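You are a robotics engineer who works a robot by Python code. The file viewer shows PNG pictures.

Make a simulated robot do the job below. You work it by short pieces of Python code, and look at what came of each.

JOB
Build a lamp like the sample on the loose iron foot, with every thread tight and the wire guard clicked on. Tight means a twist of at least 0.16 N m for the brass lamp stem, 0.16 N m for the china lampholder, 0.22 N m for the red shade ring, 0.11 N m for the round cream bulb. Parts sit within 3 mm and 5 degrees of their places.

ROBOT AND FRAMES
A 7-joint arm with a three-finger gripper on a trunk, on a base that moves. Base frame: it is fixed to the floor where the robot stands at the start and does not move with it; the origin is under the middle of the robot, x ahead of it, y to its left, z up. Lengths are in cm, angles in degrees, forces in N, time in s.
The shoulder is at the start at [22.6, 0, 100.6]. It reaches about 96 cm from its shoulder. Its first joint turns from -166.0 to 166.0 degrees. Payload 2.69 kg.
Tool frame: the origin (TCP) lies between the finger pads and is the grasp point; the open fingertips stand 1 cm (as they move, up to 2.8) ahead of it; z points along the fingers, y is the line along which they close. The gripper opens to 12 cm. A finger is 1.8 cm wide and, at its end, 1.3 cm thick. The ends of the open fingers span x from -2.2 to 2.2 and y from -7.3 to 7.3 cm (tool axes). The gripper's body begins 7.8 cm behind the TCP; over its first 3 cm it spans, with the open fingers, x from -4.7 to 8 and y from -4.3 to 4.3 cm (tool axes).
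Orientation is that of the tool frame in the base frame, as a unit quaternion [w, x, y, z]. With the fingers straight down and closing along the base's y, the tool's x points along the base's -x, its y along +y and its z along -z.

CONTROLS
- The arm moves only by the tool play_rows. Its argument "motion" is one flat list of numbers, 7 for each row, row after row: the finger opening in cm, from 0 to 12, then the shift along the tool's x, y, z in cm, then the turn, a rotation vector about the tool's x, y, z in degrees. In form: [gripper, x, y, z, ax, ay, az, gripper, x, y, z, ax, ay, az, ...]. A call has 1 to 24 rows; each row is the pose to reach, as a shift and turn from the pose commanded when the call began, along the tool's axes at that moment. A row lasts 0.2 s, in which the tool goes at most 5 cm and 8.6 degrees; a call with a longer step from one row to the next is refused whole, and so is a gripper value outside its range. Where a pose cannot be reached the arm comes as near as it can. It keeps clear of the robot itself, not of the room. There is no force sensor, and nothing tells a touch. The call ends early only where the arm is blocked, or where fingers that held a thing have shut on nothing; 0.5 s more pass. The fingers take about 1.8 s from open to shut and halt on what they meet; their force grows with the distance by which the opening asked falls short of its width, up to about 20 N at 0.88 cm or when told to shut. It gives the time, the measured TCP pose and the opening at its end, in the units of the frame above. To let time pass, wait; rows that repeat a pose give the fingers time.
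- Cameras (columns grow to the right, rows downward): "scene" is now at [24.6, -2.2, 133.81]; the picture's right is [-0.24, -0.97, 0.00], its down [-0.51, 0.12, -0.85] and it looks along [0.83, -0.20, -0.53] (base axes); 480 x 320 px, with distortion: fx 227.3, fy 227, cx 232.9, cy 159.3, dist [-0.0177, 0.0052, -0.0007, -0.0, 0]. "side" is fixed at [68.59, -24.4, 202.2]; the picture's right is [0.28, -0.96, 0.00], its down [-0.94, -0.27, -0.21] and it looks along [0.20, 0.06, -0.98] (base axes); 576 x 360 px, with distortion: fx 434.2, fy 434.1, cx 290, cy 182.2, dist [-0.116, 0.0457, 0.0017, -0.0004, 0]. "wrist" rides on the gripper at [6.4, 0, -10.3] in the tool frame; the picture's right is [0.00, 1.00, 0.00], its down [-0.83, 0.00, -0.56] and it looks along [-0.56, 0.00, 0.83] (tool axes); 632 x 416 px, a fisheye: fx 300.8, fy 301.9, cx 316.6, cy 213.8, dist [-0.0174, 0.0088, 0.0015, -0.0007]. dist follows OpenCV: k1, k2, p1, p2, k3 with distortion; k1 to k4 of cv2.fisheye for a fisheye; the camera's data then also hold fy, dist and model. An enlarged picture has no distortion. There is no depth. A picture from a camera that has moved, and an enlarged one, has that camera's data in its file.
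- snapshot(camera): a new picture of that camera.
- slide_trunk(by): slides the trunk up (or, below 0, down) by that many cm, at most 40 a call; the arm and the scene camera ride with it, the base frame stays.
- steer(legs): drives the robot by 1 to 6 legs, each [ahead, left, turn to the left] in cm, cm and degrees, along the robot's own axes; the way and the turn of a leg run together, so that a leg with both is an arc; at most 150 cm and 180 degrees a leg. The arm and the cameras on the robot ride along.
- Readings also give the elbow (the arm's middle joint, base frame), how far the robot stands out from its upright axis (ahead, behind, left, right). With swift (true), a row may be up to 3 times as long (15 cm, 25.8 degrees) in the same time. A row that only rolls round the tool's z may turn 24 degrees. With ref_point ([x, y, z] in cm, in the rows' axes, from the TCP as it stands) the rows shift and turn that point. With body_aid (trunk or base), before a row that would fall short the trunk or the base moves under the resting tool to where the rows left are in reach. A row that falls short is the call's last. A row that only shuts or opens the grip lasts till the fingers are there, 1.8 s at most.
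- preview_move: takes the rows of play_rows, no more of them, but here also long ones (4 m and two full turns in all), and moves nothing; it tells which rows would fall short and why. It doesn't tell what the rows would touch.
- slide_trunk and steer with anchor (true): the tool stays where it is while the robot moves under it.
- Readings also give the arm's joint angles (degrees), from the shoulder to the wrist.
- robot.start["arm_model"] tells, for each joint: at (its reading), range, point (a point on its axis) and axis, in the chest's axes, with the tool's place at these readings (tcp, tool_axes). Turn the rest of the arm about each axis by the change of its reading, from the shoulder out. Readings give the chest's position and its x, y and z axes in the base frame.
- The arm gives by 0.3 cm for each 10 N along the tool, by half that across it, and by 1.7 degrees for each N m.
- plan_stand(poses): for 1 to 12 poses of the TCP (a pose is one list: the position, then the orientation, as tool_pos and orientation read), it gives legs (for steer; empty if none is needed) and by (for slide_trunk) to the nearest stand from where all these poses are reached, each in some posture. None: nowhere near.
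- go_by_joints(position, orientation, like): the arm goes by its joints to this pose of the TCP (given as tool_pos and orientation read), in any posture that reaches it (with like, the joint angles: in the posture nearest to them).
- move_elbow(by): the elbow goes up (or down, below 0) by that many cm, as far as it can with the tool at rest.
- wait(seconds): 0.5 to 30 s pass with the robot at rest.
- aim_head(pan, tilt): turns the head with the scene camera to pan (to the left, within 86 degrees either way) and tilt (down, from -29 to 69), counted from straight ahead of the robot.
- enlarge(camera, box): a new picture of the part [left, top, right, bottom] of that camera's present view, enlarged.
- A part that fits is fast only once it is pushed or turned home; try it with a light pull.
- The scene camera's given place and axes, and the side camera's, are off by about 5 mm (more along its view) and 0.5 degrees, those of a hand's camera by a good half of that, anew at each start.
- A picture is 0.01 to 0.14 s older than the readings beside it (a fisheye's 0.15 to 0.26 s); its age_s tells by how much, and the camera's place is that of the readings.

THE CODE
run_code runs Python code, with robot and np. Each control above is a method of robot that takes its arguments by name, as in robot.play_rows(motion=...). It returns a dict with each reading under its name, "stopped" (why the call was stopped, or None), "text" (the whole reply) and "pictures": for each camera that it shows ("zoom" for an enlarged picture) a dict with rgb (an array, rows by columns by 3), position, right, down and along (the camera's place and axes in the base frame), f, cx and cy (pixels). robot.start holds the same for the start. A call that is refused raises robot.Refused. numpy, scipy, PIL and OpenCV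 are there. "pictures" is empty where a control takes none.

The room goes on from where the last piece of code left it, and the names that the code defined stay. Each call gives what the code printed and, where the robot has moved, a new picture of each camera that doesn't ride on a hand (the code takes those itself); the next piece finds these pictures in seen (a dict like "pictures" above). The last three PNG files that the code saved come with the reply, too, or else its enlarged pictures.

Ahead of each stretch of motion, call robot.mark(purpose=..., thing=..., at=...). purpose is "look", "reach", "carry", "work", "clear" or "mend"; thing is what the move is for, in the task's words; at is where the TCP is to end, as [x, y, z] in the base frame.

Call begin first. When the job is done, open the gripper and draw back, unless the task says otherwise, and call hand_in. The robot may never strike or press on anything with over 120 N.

Request:
begin()

```text
The code runs in /workdir/runs/start0.
time_s: 0.0
tool_pos: [35.04, 29.04, 105.89]
orientation: [0.0, 0.001, 1.0, 0.0]
opening: 12.0
joint angles: [-2.4, 107.8, -50.8, 118.9, -53.0, 112.3, -44.8]
elbow: [55.87, 4.14, 113.73]
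trunk travel left (down, up): [-58.3, 3.0]
robot x, y, heading: [-0.45, 0.18, -0.2]
stands out: [63.5, 30.6, 37.2, 30.6]
chest position: [12.63, -0.04, 100.63]
chest axes: [[1.0, 0.0, 0.0], [0.0, 1.0, 0.0], [0.0, 0.0, 1.0]]
head pan, tilt: [-13.7, 31.9]
at 0 s; pictures: scene, side
```

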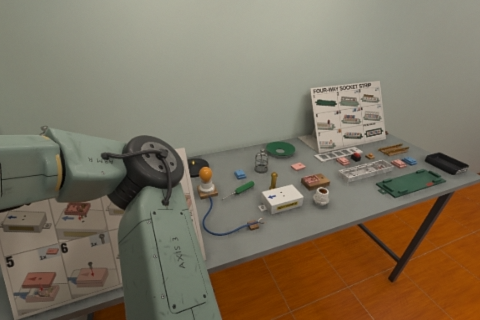

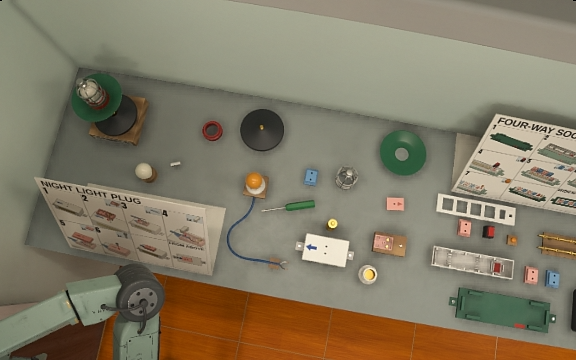

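```python
print(robot.start.keys())
print(robot.start['text'])
print(robot.start['arm_model'])
for k,v in robot.start['pictures'].items():
    print(k,{a:b for a,b in v.items() if a!='rgb'})
r=robot.enlarge(camera='side',box=[60,60,160,160])
print(r['text'])
r=robot.enlarge(camera='side',box=[120,100,300,220])
r=robot.enlarge(camera='side',box=[290,120,440,300])
```

```text
dict_keys(['stopped', 'text', 'time_s', 'tool_pos', 'orientation', 'opening', 'joint angles', 'elbow', 'trunk travel left (down, up)', 'robot x, y, heading', 'stands out', 'chest position', 'chest axes', 'head pan, tilt', 'pictures', 'arm_model'])
time_s: 0.0
tool_pos: [35.04, 29.04, 105.89]
orientation: [0.0, 0.001, 1.0, 0.0]
opening: 12.0
joint angles: [-2.4, 107.8, -50.8, 118.9, -53.0, 112.3, -44.8]
elbow: [55.87, 4.14, 113.73]
trunk travel left (down, up): [-58.3, 3.0]
robot x, y, heading: [-0.45, 0.18, -0.2]
stands out: [63.5, 30.6, 37.2, 30.6]
chest position: [12.63, -0.04, 100.63]
chest axes: [[1.0, 0.0, 0.0], [0.0, 1.0, 0.0], [0.0, 0.0, 1.0]]
head pan, tilt: [-13.7, 31.9]
{'at': [-2.39, 107.77, -50.84, 118.86, -53.0, 112.29, -44.84], 'range': [[-164.0, 164.0], [-66.0, 124.0], [-147.0, 147.0], [2.0, 147.0], [-164.0, 164.0], [-115.0, 115.0], [-172.0, 172.0]], 'point': [[10.0, 0.0, 10.0], [10.0, 0.0, 0.0], [20.28, 0.43, 3.3], [43.46, 4.14, 13.11], [38.46, 13.08, 19.45], [22.39, 29.05, 28.73], [22.39, 29.05, 21.73]], 'axis': [[0.0, 0.0, -1.0], [0.0417, -0.9991, 0.0], [0.9514, 0.0397, 0.3053], [-0.2102, -0.6408, 0.7384], [-0.6562, 0.6523, 0.3793], [-0.7052, -0.709, -0.0009], [0.0006, 0.0006, -1.0]], 'slides': [False, False, False, False, False, False, False], 'tcp': [22.41, 29.06, 5.19], 'tool_axes': [[-1.0, 0.0002, -0.0006], [0.0002, 1.0, 0.0006], [0.0006, 0.0006, -1.0]]}
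scene {'position': array([ 24.6 ,  -2.2 , 133.81]), 'right': array([-0.2367, -0.9716,  0.    ]), 'down': array([-0.5128,  0.1249, -0.8494]), 'along': array([ 0.8252, -0.2011, -0.5278]), 'f': 227.3, 'cx': 232.9, 'cy': 159.3, 'fy': 227.0, 'dist': array([-0.0177,  0.0052, -0.0007, -0.    ,  0.    ]), 'model': 'radial', 'age_s': 0.079}
wrist {'position': array([ 28.58,  28.93, 116.22]), 'right': array([-4.5e-03,  1.0e+00,  6.0e-04]), 'down': array([0.831 , 0.0034, 0.5564]), 'along': array([ 0.5563,  0.003 , -0.831 ]), 'f': 300.8, 'cx': 316.6, 'cy': 213.8, 'fy': 301.9, 'dist': array([-0.0174,  0.0088,  0.0015, -0.0007]), 'model': 'fisheye', 'age_s': 0.234}
side {'position': array([ 68.59, -24.4 , 202.2 ]), 'right': array([ 0.2771, -0.9608,  0.    ]), 'down': array([-0.9391, -0.2708, -0.2117]), 'along': array([ 0.2034,  0.0587, -0.9773]), 'f': 434.2, 'cx': 290.0, 'cy': 182.2, 'fy': 434.1, 'dist': array([-0.116 ,  0.0457,  0.0017, -0.0004,  0.    ]), 'model': 'radial', 'age_s': 0.097}
3.41 times; it has an f, cx and cy of its own
at 0 s; pictures: 002_zoom.png, 003_zoom.png, 004_zoom.png
```

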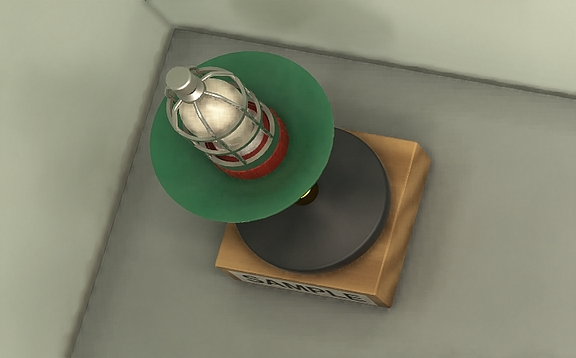

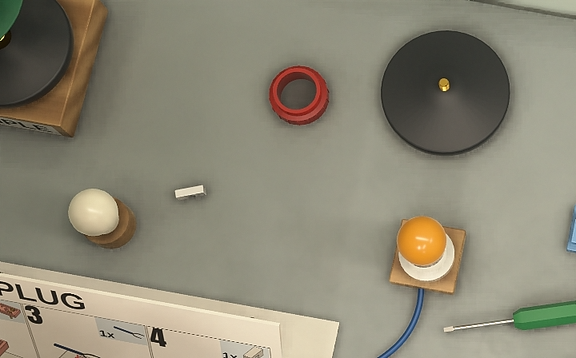

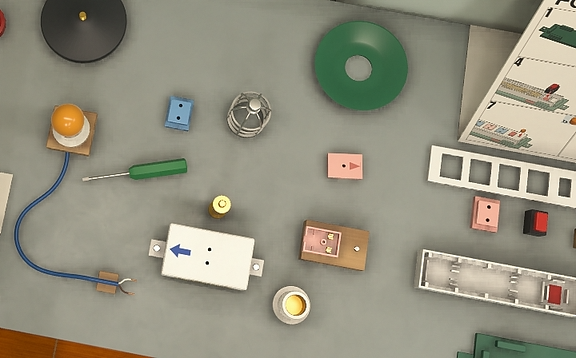

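```python
from PIL import Image
import cv2
Z={}
def zoom(cam,box,name=None):
    r=robot.enlarge(camera=cam,box=list(box))
    p=r['pictures']['zoom']
    if name: Z[name]=p
    return p
def mont(ps,fn,cols=2,scale=1):
    ims=[p['rgb'] if isinstance(p,dict) else p for p in ps]
    h=max(i.shape[0] for i in ims); w=max(i.shape[1] for i in ims)
    rows=(len(ims)+cols-1)//cols
    M=np.zeros((rows*h,cols*w,3),np.uint8)
    for k,i in enumerate(ims):
        M[(k//cols)*h:(k//cols)*h+i.shape[0],(k%cols)*w:(k%cols)*w+i.shape[1]]=i
    if scale!=1: M=cv2.resize(M,None,fx=scale,fy=scale,interpolation=cv2.INTER_CUBIC)
    Image.fromarray(M).save(fn)
def bx(c,w,asp=1.5): return [c[0]-w/2,c[1]-w/2/asp,c[0]+w/2,c[1]+w/2/asp]
ps=[zoom('scene',bx(c,w),n) for c,w,n in [((272,157),66,'sc_guard'),((274,180),60,'sc_stem'),((321,196),60,'sc_holder'),((200,170),60,'sc_foot')]]
mont(ps,'a.png')
ps=[zoom('side',bx(c,w,1.6),n) for c,w,n in [((347,177),64,'s_guard'),((333,224),64,'s_stem'),((368,274),64,'s_holder'),((262,130),80,'s_foot'),((212,131),64,'s_ring'),((145,172),64,'s_bulb')]]
mont(ps,'b.png')
print({a:b for a,b in ps[0].items() if a!='rgb'}, ps[0]['rgb'].shape)
Image.fromarray(robot.start['pictures']['wrist']['rgb']).save('c.png')
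```

```text
{'position': array([ 68.59, -24.4 , 202.2 ]), 'right': array([ 0.2771, -0.9608,  0.    ]), 'down': array([-0.9391, -0.2708, -0.2117]), 'along': array([ 0.2034,  0.0587, -0.9773]), 'f': 3864.8, 'cx': -221.9, 'cy': 226.2, 'age_s': 0.097} (358, 576, 3)
at 0 s; pictures: a.png, b.png, c.png
```

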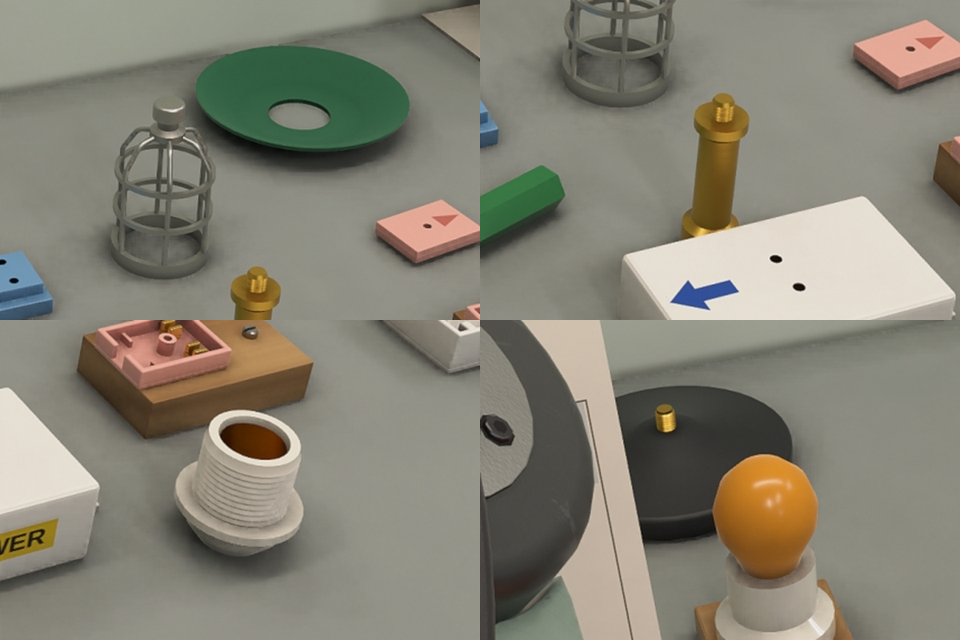

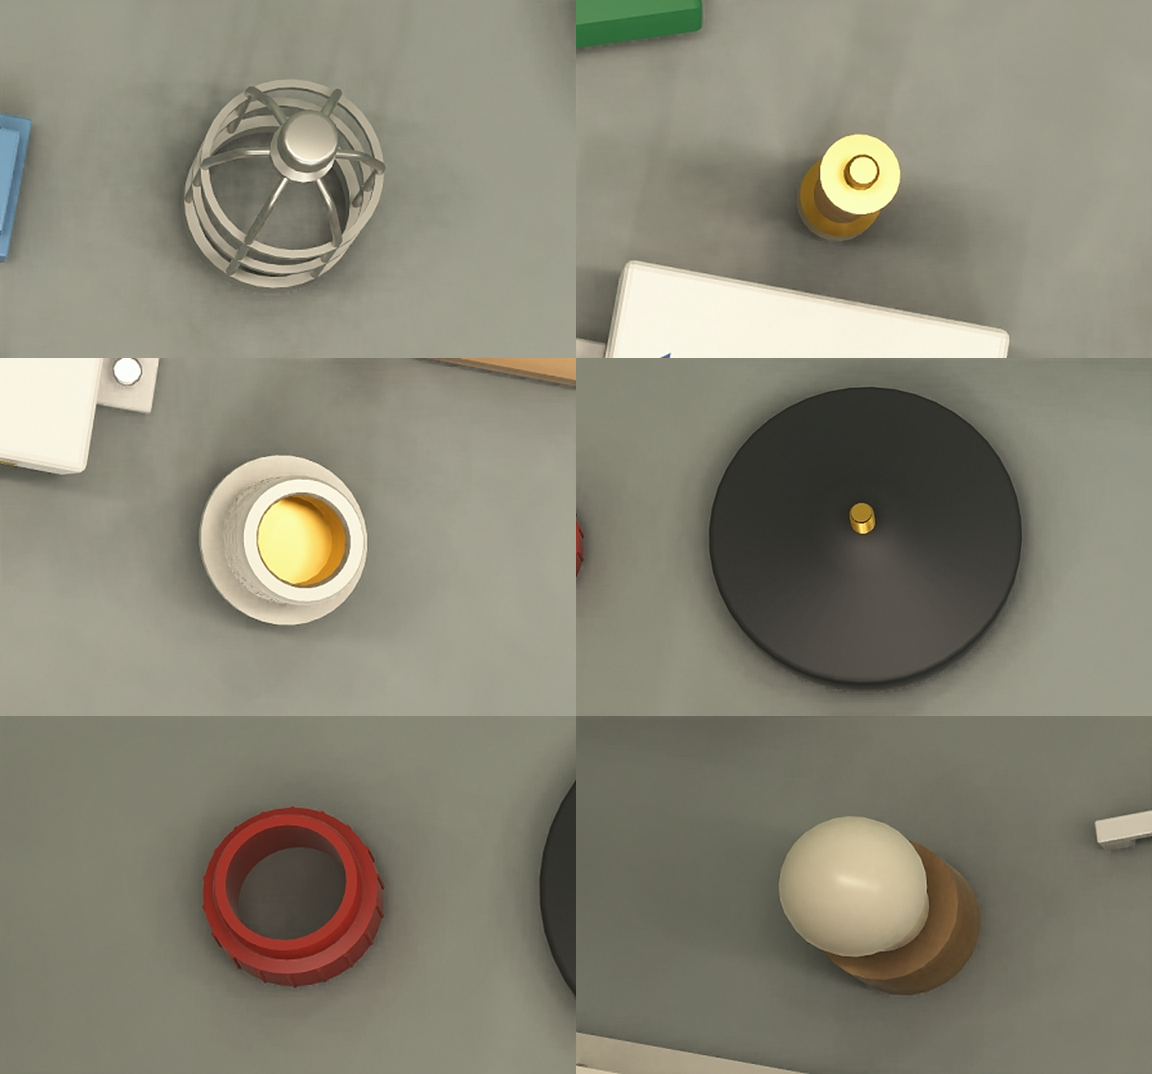

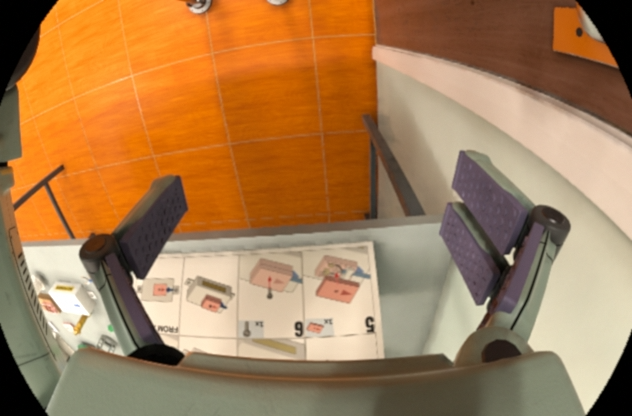

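```python
def ray(p,u,v):
    f=p['f']; fy=p.get('fy',f)
    if 'dist' in p and p.get('dist') is not None:
        K=np.array([[f,0,p['cx']],[0,fy,p['cy']],[0,0,1.]])
        pt=np.array([[[u,v]]],float)
        if p['model']=='fisheye': x,y=cv2.fisheye.undistortPoints(pt,K,np.array(p['dist'],float))[0,0]
        else: x,y=cv2.undistortPoints(pt,K,np.array(p['dist'],float))[0,0]
    else: x,y=(u-p['cx'])/f,(v-p['cy'])/fy
    d=np.array(p['right'])*x+np.array(p['down'])*y+np.array(p['along'])
    return np.array(p['position'],float),d/np.linalg.norm(d)
def proj(p,X):
    X=np.atleast_2d(X)-np.array(p['position'])
    C=np.stack([X@np.array(p['right']),X@np.array(p['down']),X@np.array(p['along'])],1)
    f=p['f']; fy=p.get('fy',f)
    K=np.array([[f,0,p['cx']],[0,fy,p['cy']],[0,0,1.]])
    if p.get('dist') is not None:
        if p['model']=='fisheye': uv=cv2.fisheye.projectPoints(C[None],np.zeros(3),np.zeros(3),K,np.array(p['dist'],float))[0][0]
        else: uv=cv2.projectPoints(C,np.zeros(3),np.zeros(3),K,np.array(p['dist'],float))[0][:,0]
    else: uv=C[:,:2]/C[:,2:]*[f,fy]+[p['cx'],p['cy']]
    return uv
def tri(*rs):
    A=np.zeros((3,3));b=np.zeros(3)
    for o,d in rs:
        M=np.eye(3)-np.outer(d,d);A+=M;b+=M@o
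    X=np.linalg.solve(A,b)
    return X.round(2),[round(float(np.linalg.norm(np.cross(X-o,d))),2) for o,d in rs]
def atz(p,u,v,z):
    o,d=ray(p,u,v); return o+d*(z-o[2])/d[2]
print('guard top',tri(ray(Z['sc_guard'],169,103),ray(Z['s_guard'],311,137)))
print('stem top',tri(ray(Z['sc_stem'],723-480,99),ray(Z['s_stem'],862-576,171)))
print('holder top',tri(ray(Z['sc_holder'],254,438-320),ray(Z['s_holder'],304,540-358)))
print('foot stud top',tri(ray(Z['sc_foot'],665-480,408-320),ray(Z['s_foot'],861-576,513-358)))
print('guard base',tri(ray(Z['sc_guard'],160,241),ray(Z['s_guard'],269,203)))
ps=[zoom('side',bx(c,w,1.6),n) for c,w,n in [((403,153),84,'s_shade'),((95,95),64,'s_samp')]]
ps+=[zoom('scene',bx(c,w),n) for c,w,n in [((281,150),50,'sc_shade'),((321,196),40,'sc_holder2')]]
mont(ps,'a.png')
```

```text
guard top (array([ 99.14, -32.37,  89.17]), [0.13, 0.13])
stem top (array([ 84.81, -31.71,  87.72]), [0.21, 0.21])
holder top (array([ 74.59, -45.01,  84.97]), [0.26, 0.26])
foot stud top (array([107.  ,  -4.88,  82.85]), [0.19, 0.19])
guard base (array([ 99.07, -32.33,  80.03]), [0.23, 0.23])
at 0 s; pictures: a.png
```

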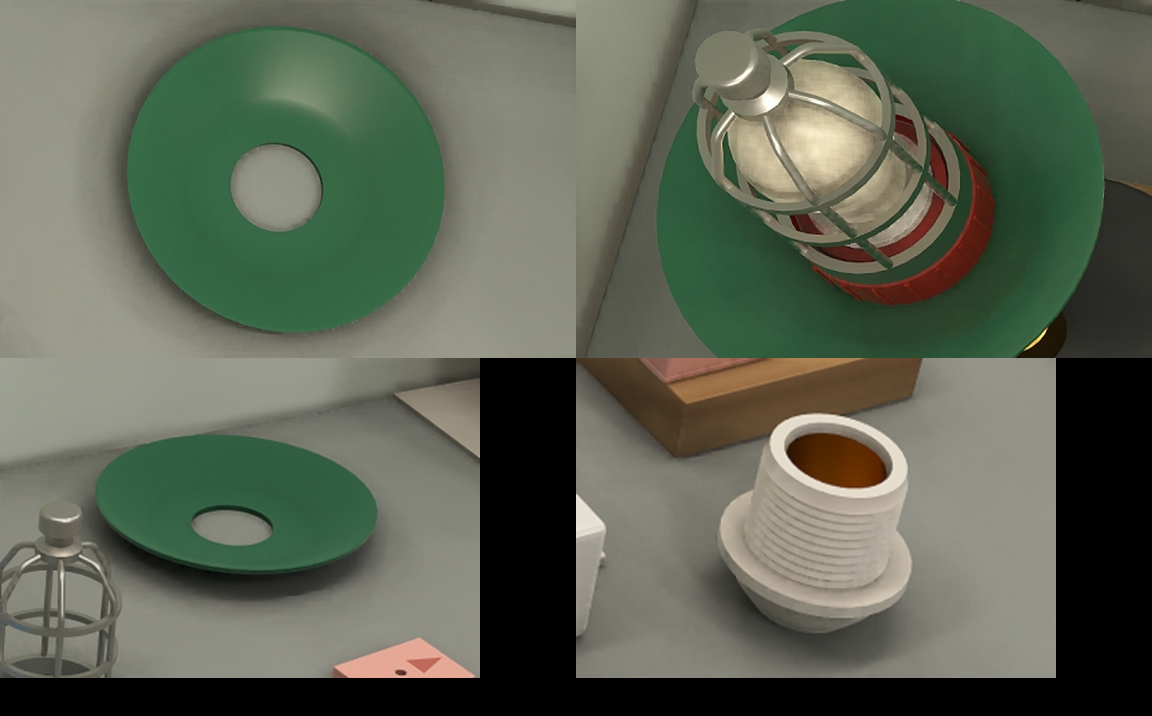

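```python
S0=robot.start['pictures']['side']; C0=robot.start['pictures']['scene']
np.set_printoptions(precision=2,suppress=True)
for n,uv in dict(frontL=(25,244),front2=(300,303),front3=(560,354),backL=(79,68),back2=(455,133),ring=(212,131),bulbstand=(150,176),white=(175,164),orange=(255,186),sample=(116,118)).items():
    print(n,atz(S0,*uv,79.2))
print('board TR',tri(ray(S0,226,207),ray(C0,185,148)))
print('board BR',tri(ray(S0,212,274),ray(C0,205,262)))
print('board2 TL',tri(ray(S0,494,114),ray(C0,310,86)))
print('board2 BL',tri(ray(S0,451,192),ray(C0,318,152)))
from scipy.optimize import least_squares
def circ(c,r,n=180):
    t=np.linspace(0,2*np.pi,n,endpoint=False)
    return np.stack([c[0]+r*np.cos(t),c[1]+r*np.sin(t),np.full(n,c[2])],1)
def fitcirc(obs,x0,fix={}):
    # obs: list of (pic, pts); params x,y,z,r
    rs=[(ray(p,u,v),p) for p,pts in obs for u,v in pts]
    idx=[i for i in range(4) if i not in fix]
    def full(q):
        x=np.array(x0,float); x[idx]=q
        for k,v in fix.items(): x[k]=v
        return x
    def res(q):
        x=full(q); out=[]
        for (o,d),p in rs:
            P=o+d*(x[2]-o[2])/d[2]
            e=P[:2]-x[:2]; n=np.linalg.norm(e); e=e/n
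            tang=np.array([-e[1],e[0],0]); m=np.cross(tang,d); m/=np.linalg.norm(m)
            out.append((n-x[3])*abs(m[:2]@e))
        return out
    s=least_squares(res,np.array(x0,float)[idx],loss='soft_l1',f_scale=0.03)
    return full(s.x),float(np.sqrt(np.mean(np.square(s.fun))))
def off(pts,dx,dy): return [(u-dx,v-dy) for u,v in pts]
print('shade rim',fitcirc([(Z['s_shade'],[(127,172),(444,186),(278,26),(292,333)]),(Z['sc_shade'],off([(96,493),(377,514),(220,434),(250,572)],0,358))],[108,-48,81,6.6]))
print('shade hole',fitcirc([(Z['s_shade'],[(231,186),(323,188),(276,142),(278,232)]),(Z['sc_shade'],off([(191,523),(273,527),(230,505),(235,546)],0,358))],[108,-48,79,2]))
print('holder top',fitcirc([(Z['s_holder'],off([(243,541),(365,541),(304,478),(304,603)],0,358)),(Z['sc_holder2'],off([(770,441),(907,468),(820,413),(860,497)],576,358))],[74,-45,85,2]))
print('holder flange',fitcirc([(Z['s_holder'],off([(200,540),(368,540),(284,455),(284,625)],0,358)),(Z['sc_holder2'],off([(720,527),(911,563),(840,604)],576,358))],[74,-45,82,2.6]))
print('foot',fitcirc([(Z['s_foot'],off([(709,534),(1021,534),(865,386),(865,683)],576,358))],[107,-5,80.5,6],{2:80.4}))
print('ring top',fitcirc([(Z['s_ring'],off([(213,886),(359,880),(288,813),(284,954)],0,716))],[107,-5,80.5,6],{2:81.3}))
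print('ring hole',fitcirc([(Z['s_ring'],off([(226,886),(347,880),(288,825),(284,941)],0,716))],[107,-5,80.5,6],{2:81.3}))
print('ring outer',fitcirc([(Z['s_ring'],off([(204,892),(375,886),(292,808),(288,973)],0,716))],[107,-5,80.5,6],{2:80.6}))
```

```text
frontL [55.02 52.37 79.2 ]
front2 [ 62.25 -29.09  79.2 ]
front3 [  67.91 -103.47   79.2 ]
backL [111.43  57.94  79.2 ]
back2 [122.73 -60.8   79.2 ]
ring [102.8    9.75  79.2 ]
bulbstand [84.59 23.08 79.2 ]
white [90.09 17.1  79.2 ]
orange [90.3  -7.59 79.2 ]
sample [98.8  39.72 79.2 ]
board TR (array([ 79.65,  -4.12, 103.68]), [1.82, 1.82])
board BR (array([62.81, -3.41, 77.77]), [0.31, 0.31])
board2 TL (array([117.48, -60.55, 108.03]), [0.01, 0.01])
board2 BL (array([104.03, -62.49,  80.96]), [0.14, 0.14])
shade rim (array([111.43, -46.49,  81.25,   6.94]), 0.13973025497777258)
shade hole (array([111.45, -46.48,  79.73,   2.06]), 0.13580460632956814)
holder top (array([ 74.69, -44.87,  84.93,   1.88]), 0.23226412569343757)
holder flange (array([ 74.71, -44.81,  81.69,   2.62]), 0.27902915827544184)
foot (array([107.05,  -4.7 ,  80.4 ,   6.49]), 0.0019503507520482668)
ring top (array([102.61,   9.43,  81.3 ,   2.44]), 0.01849601837735673)
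ring hole (array([102.63,   9.41,  81.3 ,   2.02]), 0.008081567584370175)
ring outer (array([102.61,   9.43,  80.6 ,   2.87]), 0.019895571325790343)
at 0 s; pictures: none, as the robot has not moved
```

```python
from scipy.spatial.transform import Rotation as Rot
AM=robot.start['arm_model']
q0=np.array(AM['at']); AP=np.array(AM['point']); AA=np.array(AM['axis']); AA/=np.linalg.norm(AA,axis=1)[:,None]; RNG=np.array(AM['range'])
def fk(q):
    R=np.eye(3); t=np.zeros(3); pts=[]
    for i in range(7):
        pts.append(R@AP[i]+t)
        Ri=Rot.from_rotvec(AA[i]*np.radians(q[i]-q0[i])).as_matrix()
        t=R@(AP[i]-Ri@AP[i])+t; R=R@Ri
    return R@np.array(AM['tcp'])+t, R@np.array(AM['tool_axes']).T, np.array(pts)
print(fk(np.zeros(7)))
print('board TR',tri(ray(S0,208,207),ray(C0,185,148)))
print('board TL',atz(S0,35,177,108))
ps=[zoom('side',[150,180,250,290],'s_board'),zoom('scene',[150,130,250,280],'sc_board'),zoom('side',[0,240,200,360]),zoom('scene',[330,100,480,220],'sc_wall')]
mont(ps,'a.png')
mont([S0],'b.png',1,2)
mont([C0],'c.png',1,2)
dn=[0,0,1,0]
print(robot.plan_stand(poses=[[107,-4.8,114]+dn,[107,-4.8,90]+dn,[84.6,23,86]+dn,[102.6,9.4,82]+dn,[74.6,-45,85]+dn,[99,-32,90]+dn]))
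```

```text
(array([ 10.03,  -0.01, -95.54]), array([[-1.,  0.,  0.],
       [ 0.,  1., -0.],
       [-0., -0., -1.]]), array([[ 10.  ,   0.  ,  10.  ],
       [ 10.  ,   0.  ,   0.  ],
       [ 10.  ,   0.  , -10.81],
       [ 13.53,   0.01, -36.  ],
       [ 10.  ,   0.  , -47.52],
       [ 10.01,  -0.  , -72.  ],
       [ 10.01,  -0.01, -79.  ]]))
board TR (array([ 78.12,  -2.3 , 104.97]), [0.05, 0.05])
board TL [ 73.12  38.2  108.  ]
{'stopped': None, 'text': 'legs: [[37.5, 0.0, 0.0]]\nby: 0.0', 'legs': [[37.5, 0.0, 0.0]], 'by': 0.0, 'pictures': {}}
at 0 s; pictures: scene, side, a.png, b.png, c.png
```

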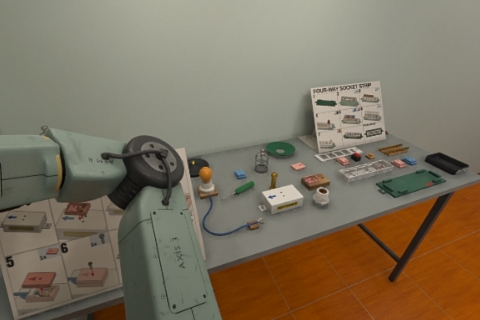

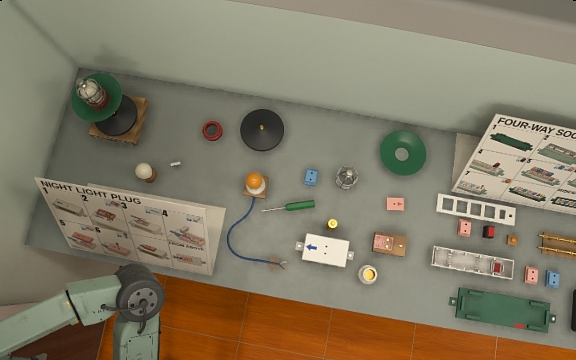

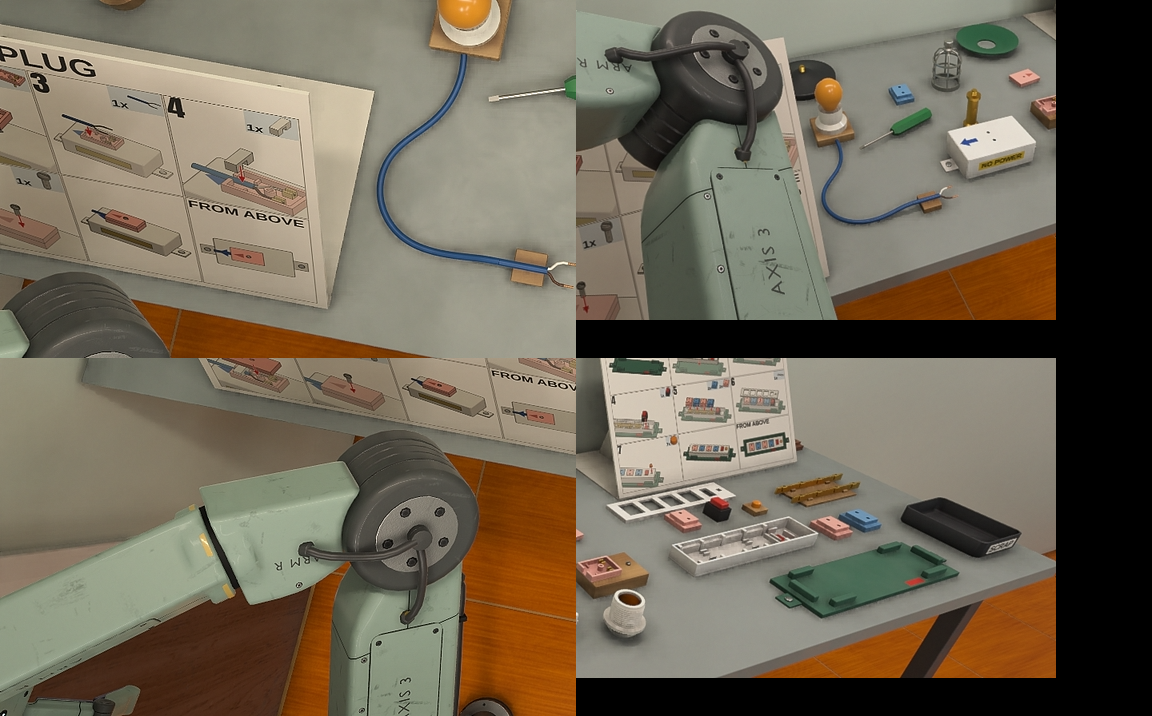

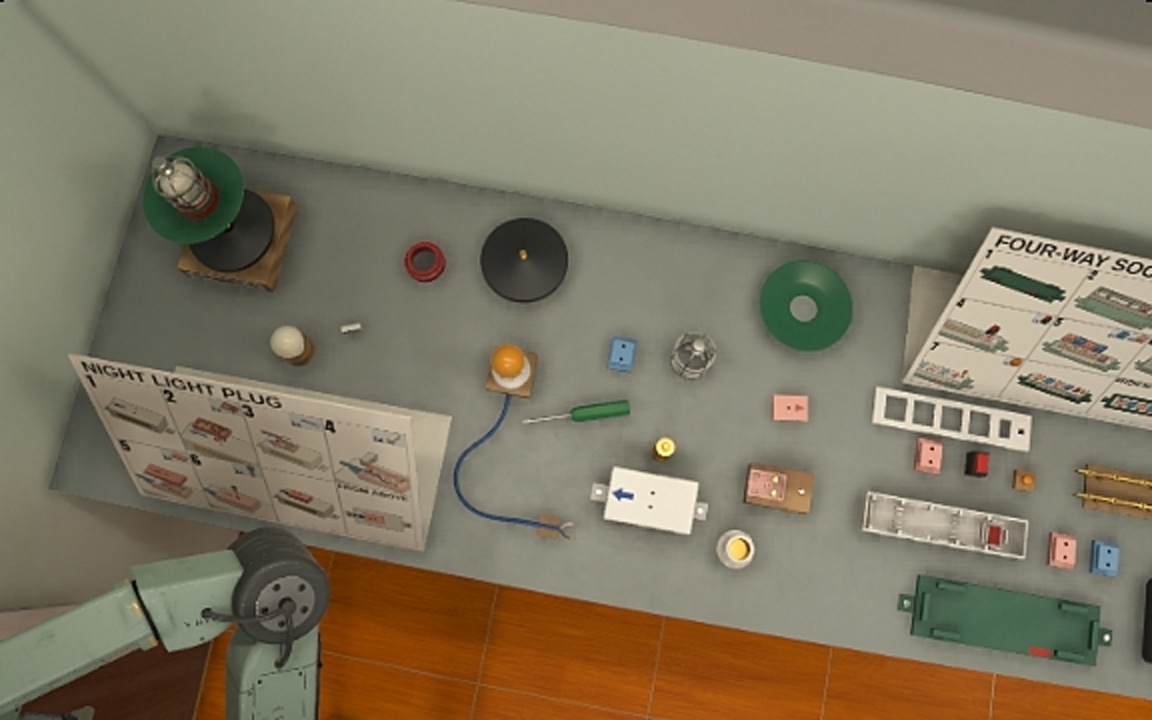

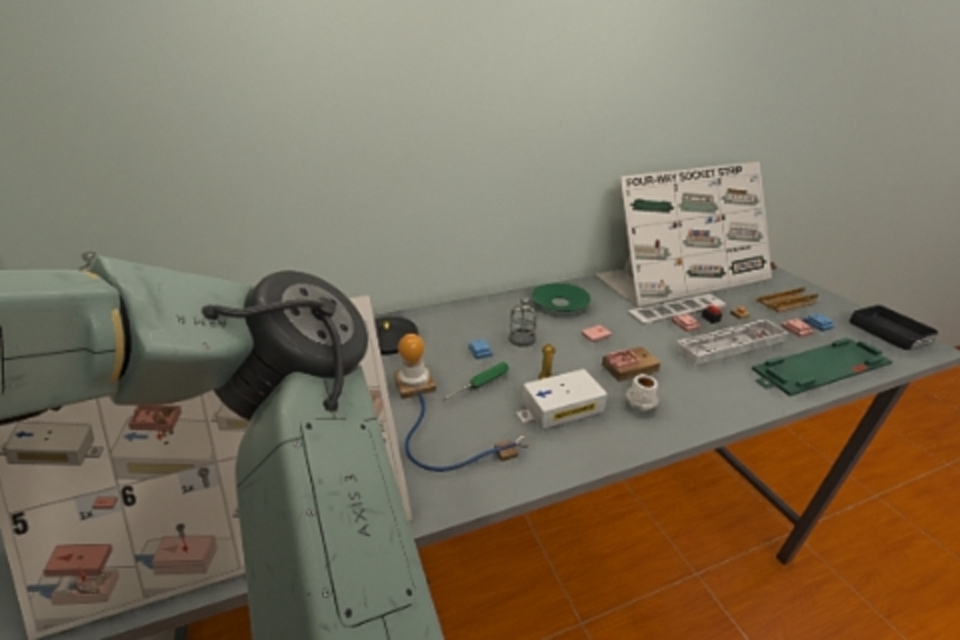

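```python
W0=robot.start['pictures']['wrist']
for uv in [(374,20),(375,60),(376,100)]: print('left wall floor',atz(W0,*uv,0))
for uv in [(30,17),(52,42),(74,64)]:
    o,d=ray(S0,*uv); print('corner az',np.degrees(np.arctan2(d[1],d[0])))
o,d=ray(S0,79,68); print('table corner az',np.degrees(np.arctan2(d[1],d[0])))
print(atz(C0,475,170,0),atz(C0,479,168.5,0))
def yawR(psi):
    # fingers down; psi = base heading of the tool's x axis (camera side)
    x=np.array([np.cos(np.radians(psi)),np.sin(np.radians(psi)),0]); z=np.array([0,0,-1.])
    return np.stack([x,np.cross(z,x),z],1)
def ik(P,R,chest,qi,w=0.02):
    def res(q):
        p,Rq,_=fk(q)
        return np.r_[p+chest-P,np.degrees(Rot.from_matrix(R.T@Rq).as_rotvec()),w*(q-qi)*0.1]
    s=least_squares(res,np.clip(qi,RNG[:,0]+.1,RNG[:,1]-.1),bounds=(RNG[:,0],RNG[:,1]))
    return s.x,np.linalg.norm(s.fun[:6]),fk(s.x)[2][3]+chest
chest=np.array([12.63+31,-21,103.5])
for n,P,psi in [('stem',[84.8,-31.7,89],180),('holder',[74.6,-45,86],180),('foot',[107,-4.8,92],180),('foot hi',[107,-4.8,115],180),('bulb',[84.6,23,86],90),('bulbhi',[84.6,23,102],90),('ring',[102.6,9.4,82],180),('guard',[99,-32,91],180)]:
    q,e,el=ik(np.array(P),yawR(psi),chest,np.array([20,115,-50,80,-50,100,0.]))
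    print(n,q.round(0),round(e,2),el.round(0))
ps=[zoom('side',[40,30,130,90]),zoom('scene',[280,110,340,150]),zoom('scene',[420,140,480,180]),zoom('side',[420,90,520,150])]
mont(ps,'a.png')
```

```text
left wall floor [21.12 50.01  0.  ]
left wall floor [36.86 51.02  0.  ]
left wall floor [52.89 52.36  0.  ]
corner az 62.30474596024575
corner az 62.643831572803464
corner az 62.64863941307176
table corner az 62.5121431244759
[ 152.67 -294.75    0.  ] [ 153.75 -302.05    0.  ]
stem [  83.   82.  -70.  135.  -81.  110. -128.] 0.0 [ 61. -56. 100.]
holder [ 115.   81.  -75.  138.  -85.  106. -158.] 0.0 [ 41. -55.  99.]
foot [  27.   98.  -81.   87.  -82.   99. -119.] 0.0 [ 87. -34. 109.]
foot hi [  18.  120.  -77.   60.  -69.  115. -130.] 0.0 [ 84. -27. 122.]
bulb [ -7.  99. -90.  94. -81.  90.  12.] 0.0 [ 88. -13. 109.]
bulbhi [ -9. 112. -80.  84. -69. 101.   7.] 0.0 [ 86. -12. 117.]
ring [  11.   93.  -91.   85.  -87.   90. -105.] 0.0 [ 90. -24. 106.]
guard [  67.   93.  -75.  108.  -83.  103. -138.] 0.0 [ 71. -53. 106.]
at 0 s; pictures: a.png
```

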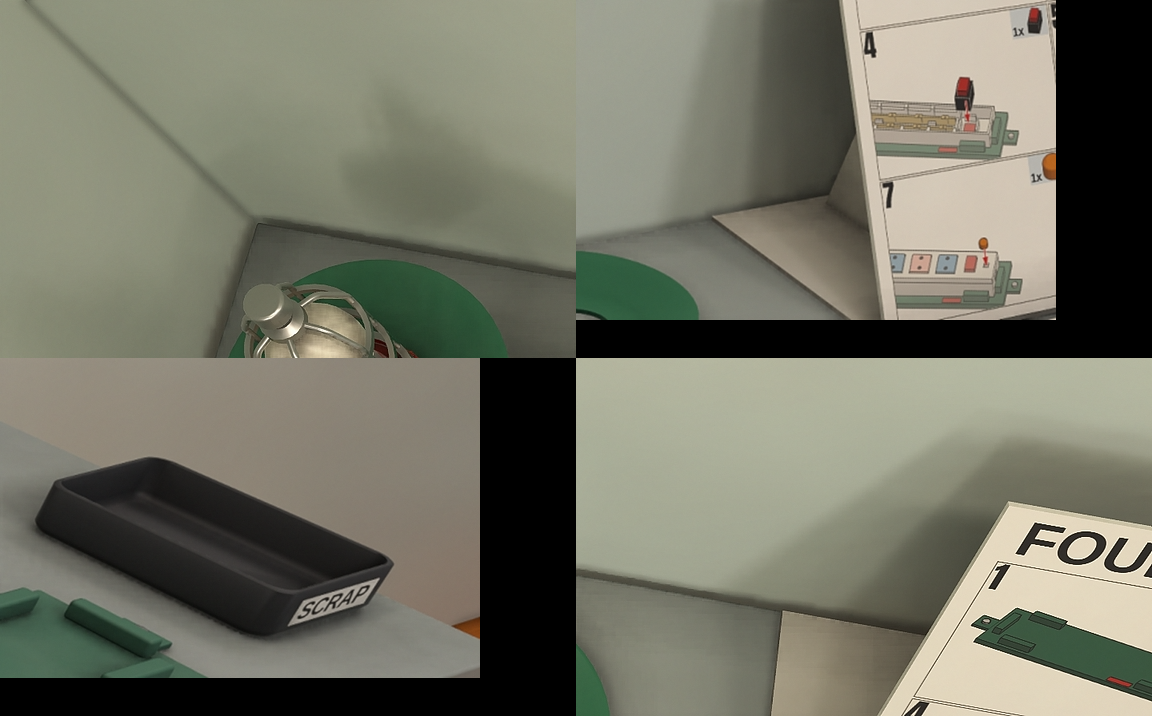

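```python
from scipy.spatial.transform import Slerp
def q2R(q): return Rot.from_quat([q[1],q[2],q[3],q[0]]).as_matrix()
def R2q(R):
    x,y,z,w=Rot.from_matrix(R).as_quat(); return [w,x,y,z]
class St: pass
st=St(); st.P=np.array(robot.start['tool_pos']); st.R=q2R(robot.start['orientation']); st.g=12.; st.last=robot.start
def psi_of(R): return np.degrees(np.arctan2(R[1,0],R[0,0]))
def rep(r,tag=''):
    st.last=r
    P=np.array(r['tool_pos']); R=q2R(r['orientation'])
    e=np.degrees(Rot.from_matrix(R@st.R.T).as_rotvec())
    print(tag,'t',r['time_s'],'P',P,'dP',P-st.P,'psi %.2f'%psi_of(R),'dR',e,'open',r['opening'],'q',r['joint angles'],'STOP '+str(r['stopped']) if r['stopped'] else '')
def sync(r):
    st.P=np.array(r['tool_pos']); st.R=q2R(r['orientation']); st.last=r
def torows(poses,P0=None,R0=None):
    P0=st.P if P0 is None else P0; R0=st.R if R0 is None else R0
    out=[];prev=np.zeros(3)
    for P,R,g in poses:
        rv=np.degrees(Rot.from_matrix(R0.T@R).as_rotvec()); n=np.linalg.norm(rv)
        if n>1e-6:
            alt=rv-360*rv/n
            if np.linalg.norm(alt-prev)<np.linalg.norm(rv-prev): rv=alt
        prev=rv
        out+=[float(g)]+[float(v) for v in R0.T@(np.array(P)-P0)]+[float(v) for v in rv]
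    return out
def path(wps,v=4.0,w=8.0,blend=3.0,start=None,vend=None):
    # wps: (P,R,g[,v]); corner-rounded polyline, sampled in time with soft ends
    P0,R0,g0=start or (st.P,st.R,st.g)
    Ps=[np.array(P0,float)];Rs=[R0];gs=[g0];T=[0.]
    for wp in wps:
        P=np.array(wp[0],float); R=Rs[-1] if wp[1] is None else wp[1]; g=gs[-1] if wp[2] is None else wp[2]
        vv=wp[3] if len(wp)>3 else v
        a=np.degrees(Rot.from_matrix(Rs[-1].T@R).magnitude())
        T.append(T[-1]+max(np.linalg.norm(P-Ps[-1])/vv,a/w,abs(g-gs[-1])/1.3,0.05))
        Ps.append(P);Rs.append(R);gs.append(g)
    T=np.array(T);Ps=np.array(Ps);sl=Slerp(T,Rot.from_matrix(Rs))
    n=int(np.ceil(T[-1]+1.0)); wts=np.ones(n); 
    if n>2: wts[0]=wts[-1]=0.5
    ts=np.cumsum(wts)/wts.sum()*T[-1]; ts[-1]=T[-1]
    out=[]
    for t in ts:
        h=min(0.8,t,T[-1]-t); tt=np.linspace(t-h,t+h,9)
        P=np.array([np.interp(tt,T,Ps[:,k]).mean() for k in range(3)])
        out.append((P,sl(min(t,T[-1])).as_matrix(),float(np.interp(t,T,gs))))
    return out
def play(poses,tag='',quiet=False,**kw):
    k=int(np.ceil(len(poses)/24)); m=int(np.ceil(len(poses)/k))
    for i in range(0,len(poses),m):
        ch=poses[i:i+m]
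        r=robot.play_rows(motion=torows(ch),**kw)
        st.P,st.R,st.g=np.array(ch[-1][0],float),ch[-1][1],ch[-1][2]
        st.last=r
        if not quiet or r['stopped']: rep(r,tag)
        if r['stopped']:
            print(r['text']); raise RuntimeError('stopped')
    return r
def prev(poses):
    if len(poses)>24: poses=[poses[i] for i in np.linspace(0,len(poses)-1,24).round().astype(int)]
    print(robot.preview_move(motion=torows(poses))['text'])
pp=path([([54,-10.7,98],yawR(205),7)])
print(len(pp)); prev(pp)
def headcam(pan,tilt,pos):
    p,t=np.radians([pan,tilt]); al=np.array([np.cos(p)*np.cos(t),np.sin(p)*np.cos(t),-np.sin(t)]); ri=np.array([np.sin(p),-np.cos(p),0])
    return dict(C0,position=np.array(pos),along=al,right=ri,down=np.cross(al,ri))
for pt in [(12,48),(15,46),(10,45)]:
    print(pt,proj(headcam(*pt,[55.6,-21,135]),np.array([[107,-5,80],[107,-5,115],[84.8,-31.7,80],[74.6,-45,80],[111,-53,80],[99,40,108],[99,40,90]],float)).round(0).tolist())
```

```text
13
every row is in reach
(12, 48) [[218.0, 150.0], [211.0, 41.0], [297.0, 226.0], [356.0, 279.0], [366.0, 164.0], [33.0, 69.0], [71.0, 124.0]]
(15, 46) [[227.0, 158.0], [223.0, 51.0], [304.0, 238.0], [365.0, 297.0], [377.0, 177.0], [53.0, 73.0], [84.0, 127.0]]
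(10, 45) [[213.0, 163.0], [203.0, 56.0], [294.0, 237.0], [356.0, 290.0], [359.0, 172.0], [25.0, 86.0], [63.0, 140.0]]
at 0 s; pictures: scene, side
```

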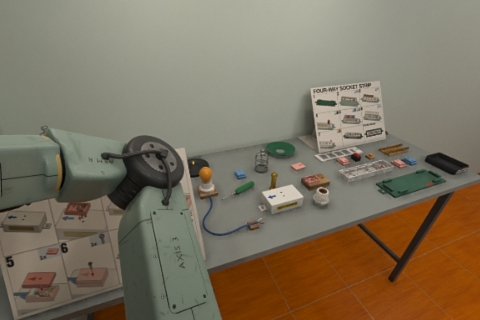

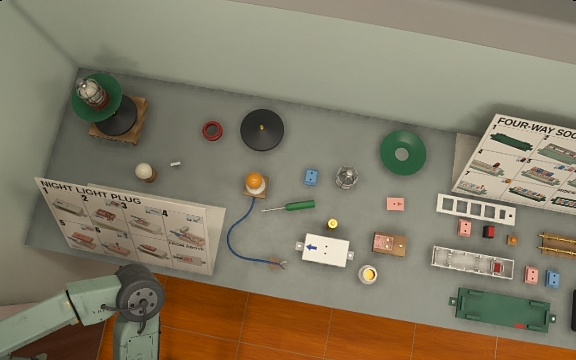

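```python
robot.mark(purpose='reach',thing='brass lamp stem',at=[84.8,-31.7,89])
r=robot.slide_trunk(by=3.0); print(r['text']); st.P=st.P+[0,0,3.0]; rep(r)
r=play(path([([54,-10.7,97],yawR(205),6)]))
print(r['text'])
```

```text
time_s: 1.1
tool_pos: [35.11, 29.07, 108.79]
orientation: [0.0, 0.001, 1.0, 0.0]
opening: 12.0
joint angles: [-2.4, 107.6, -50.9, 119.0, -53.1, 112.2, -44.8]
elbow: [55.98, 4.18, 116.8]
trunk travel left (down, up): [-61.3, 0.0]
robot x, y, heading: [-0.45, 0.18, -0.2]
stands out: [63.5, 30.6, 37.2, 30.6]
chest position: [12.62, -0.04, 103.71]
chest axes: [[1.0, 0.0, 0.0], [0.0, 1.0, 0.0], [0.0, 0.0, 1.0]]
head pan, tilt: [-13.7, 31.9]
 t 1.1 P [ 35.11  29.07 108.79] dP [ 0.07  0.03 -0.1 ] psi 179.89 dR [0. 0. 0.] open 12.0 q [-2.4, 107.6, -50.9, 119.0, -53.1, 112.2, -44.8] 
 t 4.2 P [ 54.05 -10.78  96.94] dP [ 0.05 -0.08 -0.06] psi -154.82 dR [-0.02  0.11  0.18] open 5.96 q [84.8, 99.1, -64.4, 129.1, -66.2, 103.4, -156.0] 
time_s: 4.2
tool_pos: [54.05, -10.78, 96.94]
orientation: [-0.001, -0.218, 0.976, 0.0]
opening: 5.96
joint angles: [84.8, 99.1, -64.4, 129.1, -66.2, 103.4, -156.0]
elbow: [28.83, -34.82, 111.04]
joints allow a turn about the tool's z of: [70.0, -20.0]
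trunk travel left (down, up): [-61.3, 0.0]
robot x, y, heading: [-0.45, 0.18, -0.2]
stands out: [59.2, 30.6, 30.6, 41.9]
chest position: [12.55, 0.07, 103.61]
chest axes: [[1.0, 0.0, 0.0], [0.0, 1.0, -0.0001], [0.0, 0.0001, 1.0]]
head pan, tilt: [-13.7, 31.9]
at 4 s; pictures: scene, side
```

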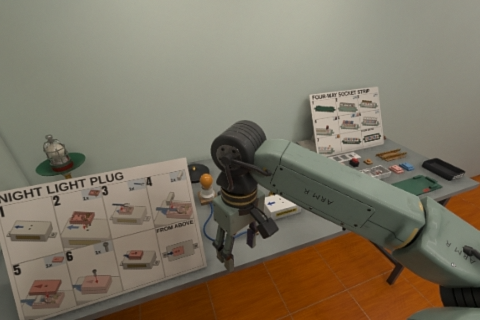

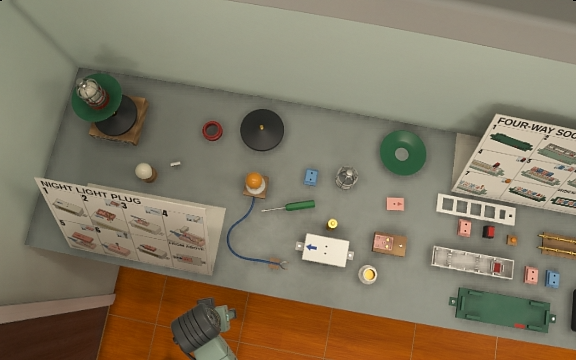

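```python
ps=[zoom('scene',[22,130,97,180],'sc_samp'),zoom('scene',[180,185,315,275],'sc_grip')]
Z['grip_state']=st.last
mont(ps,'a.png',2,1.5)
w=robot.snapshot(camera='wrist')['pictures']['wrist']; Z['w1']=w
mont([w],'b.png',1,1.5)
```

```text
at 4 s; pictures: a.png, b.png
```

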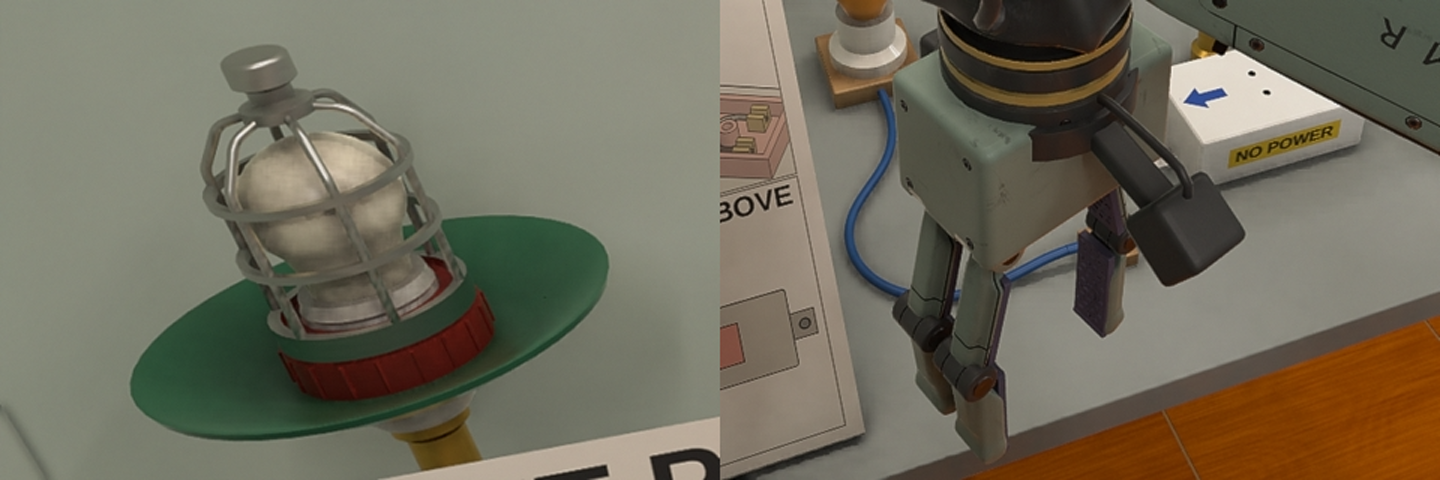

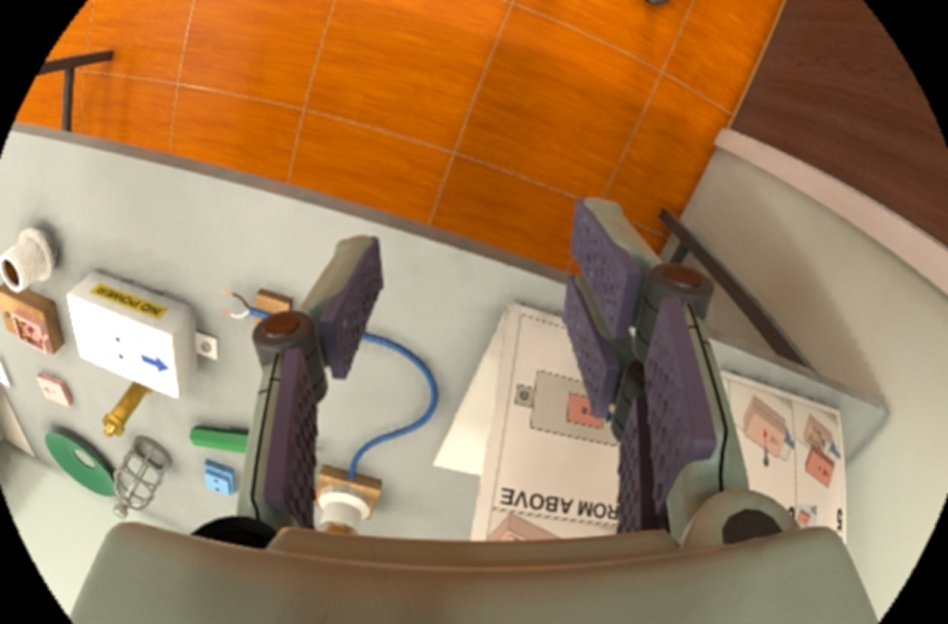

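```python
def toolray(p,u,v,r):
    o,d=ray(p,u,v); R=q2R(r['orientation']); return R.T@(o-np.array(r['tool_pos'])),R.T@d
def toolpl(p,u,v,r,ax,val):
    o,d=toolray(p,u,v,r); return o+d*(val-o[ax])/d[ax]
g=Z['sc_grip']; r=st.last
for n,(u,v),ax,val in [('cam corner +y',(1160,222),1,1.2),('cam corner -y',(1205,178),1,-1.2),('cam low +y',(1170,285),1,1.2),('cam low -y',(1245,240),1,-1.2),('single tip +x',(1104,337),1,-3),('single tip -x',(1075,307),1,-3)]:
    print(n,toolpl(g,(u-720)/1.5,v/1.5,r,ax,val))
for n,(u,v),ax,val in [('single tip +x',(378,237),1,-2.98),('single tip -x',(382,285),1,-2.98),('single root -x',(346,375),1,-2.98),('dbl tip +x',(577,203),1,2.98),('dbl tip in',(571,250),1,2.98),('dbl2 tip in',(567,277),1,2.98),('dbl2 tip out',(563,316),1,2.98)]:
    print(n,toolpl(w,u/1.5,v/1.5,r,ax,val))
print('sample knob',tri(ray(Z['sc_samp'],256/1.5,55/1.5),ray(Z['s_samp'],727-576,58)))
r=robot.steer(legs=[[31,-21,0]]); print(r['text']); 
Pold,Rold=st.P.copy(),st.R.copy(); sync(r)
r=robot.aim_head(pan=12,tilt=47); rep(r)
```

```text
cam corner +y [  6.79   1.2  -11.97]
cam corner -y [  6.37  -1.2  -11.87]
cam low +y [ 7.42  1.2  -9.77]
cam low -y [  8.16  -1.2  -10.68]
single tip +x [ 0.82 -3.    3.11]
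single tip -x [-0.99 -3.    3.01]
single tip +x [ 0.83 -2.98  2.76]
single tip -x [-0.84 -2.98  2.62]
single root -x [-0.5  -2.98 -2.33]
dbl tip +x [2.35 2.98 1.75]
dbl tip in [0.81 2.98 1.89]
dbl2 tip in [-0.18  2.98  2.  ]
dbl2 tip out [-1.55  2.98  1.88]
sample knob (array([ 98.68,  38.02, 106.49]), [0.07, 0.07])
time_s: 6.6
tool_pos: [84.77, -31.43, 97.06]
orientation: [-0.001, -0.218, 0.976, -0.001]
opening: 5.96
joint angles: [84.7, 99.2, -64.4, 129.2, -66.2, 103.4, -155.8]
elbow: [59.98, -55.66, 110.85]
trunk travel left (down, up): [-61.3, 0.1]
robot x, y, heading: [31.09, -21.13, 0.1]
stands out: [59.1, 30.6, 30.6, 41.9]
chest position: [43.33, -20.92, 103.51]
chest axes: [[1.0, 0.0015, 0.0003], [-0.0015, 1.0, -0.0003], [-0.0003, 0.0003, 1.0]]
head pan, tilt: [-13.7, 31.9]
 t 7.9 P [ 84.88 -31.43  96.91] dP [ 0.11  0.   -0.15] psi -154.82 dR [0. 0. 0.] open 5.96 q [84.7, 99.2, -64.4, 129.2, -66.2, 103.4, -155.8]
at 8 s; pictures: scene, side
```

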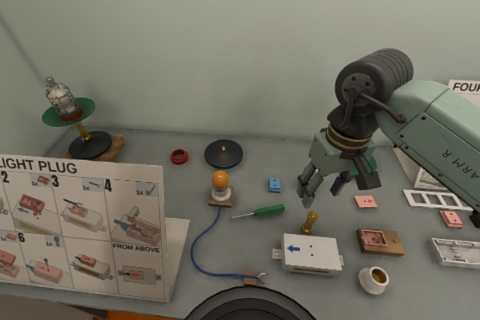

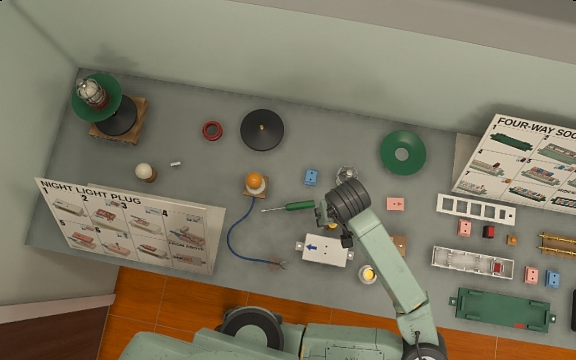

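```python
st.P=np.array([84.82,-31.43,96.98])
ps=[zoom('scene',bx(c,w),n) for c,w,n in [((223,153),60,'c2_foot'),((179,156),45,'c2_ring'),((373,280),60,'c2_holder'),((310,221),48,'c2_stem'),((75,120),140,'c2_samp'),((325,188),70,'c2_grip')]]
mont(ps,'a.png',2,1.5)
w=robot.snapshot(camera='wrist')['pictures']['wrist']; Z['w2']=w; Z['w2_state']=st.last
mont([w],'b.png',1,1.5)
print({a:b for a,b in w.items() if a!='rgb'})
print({a:b for a,b in ps[0].items() if a!='rgb'})
```

```text
{'position': array([ 79.23, -34.15, 107.33]), 'right': array([-0.43,  0.9 , -0.  ]), 'down': array([0.75, 0.36, 0.56]), 'along': array([ 0.5 ,  0.24, -0.83]), 'f': 300.8, 'cx': 316.6, 'cy': 213.8, 'fy': 301.9, 'dist': array([-0.02,  0.01,  0.  , -0.  ]), 'model': 'fisheye', 'age_s': 0.243}
{'position': array([ 54.52, -19.16, 134.43]), 'right': array([ 0.21, -0.98,  0.  ]), 'down': array([-0.71, -0.15, -0.68]), 'along': array([ 0.67,  0.14, -0.73]), 'f': 1814.2, 'cx': 318.9, 'cy': 210.3, 'age_s': 0.088}
at 8 s; pictures: a.png, b.png
```

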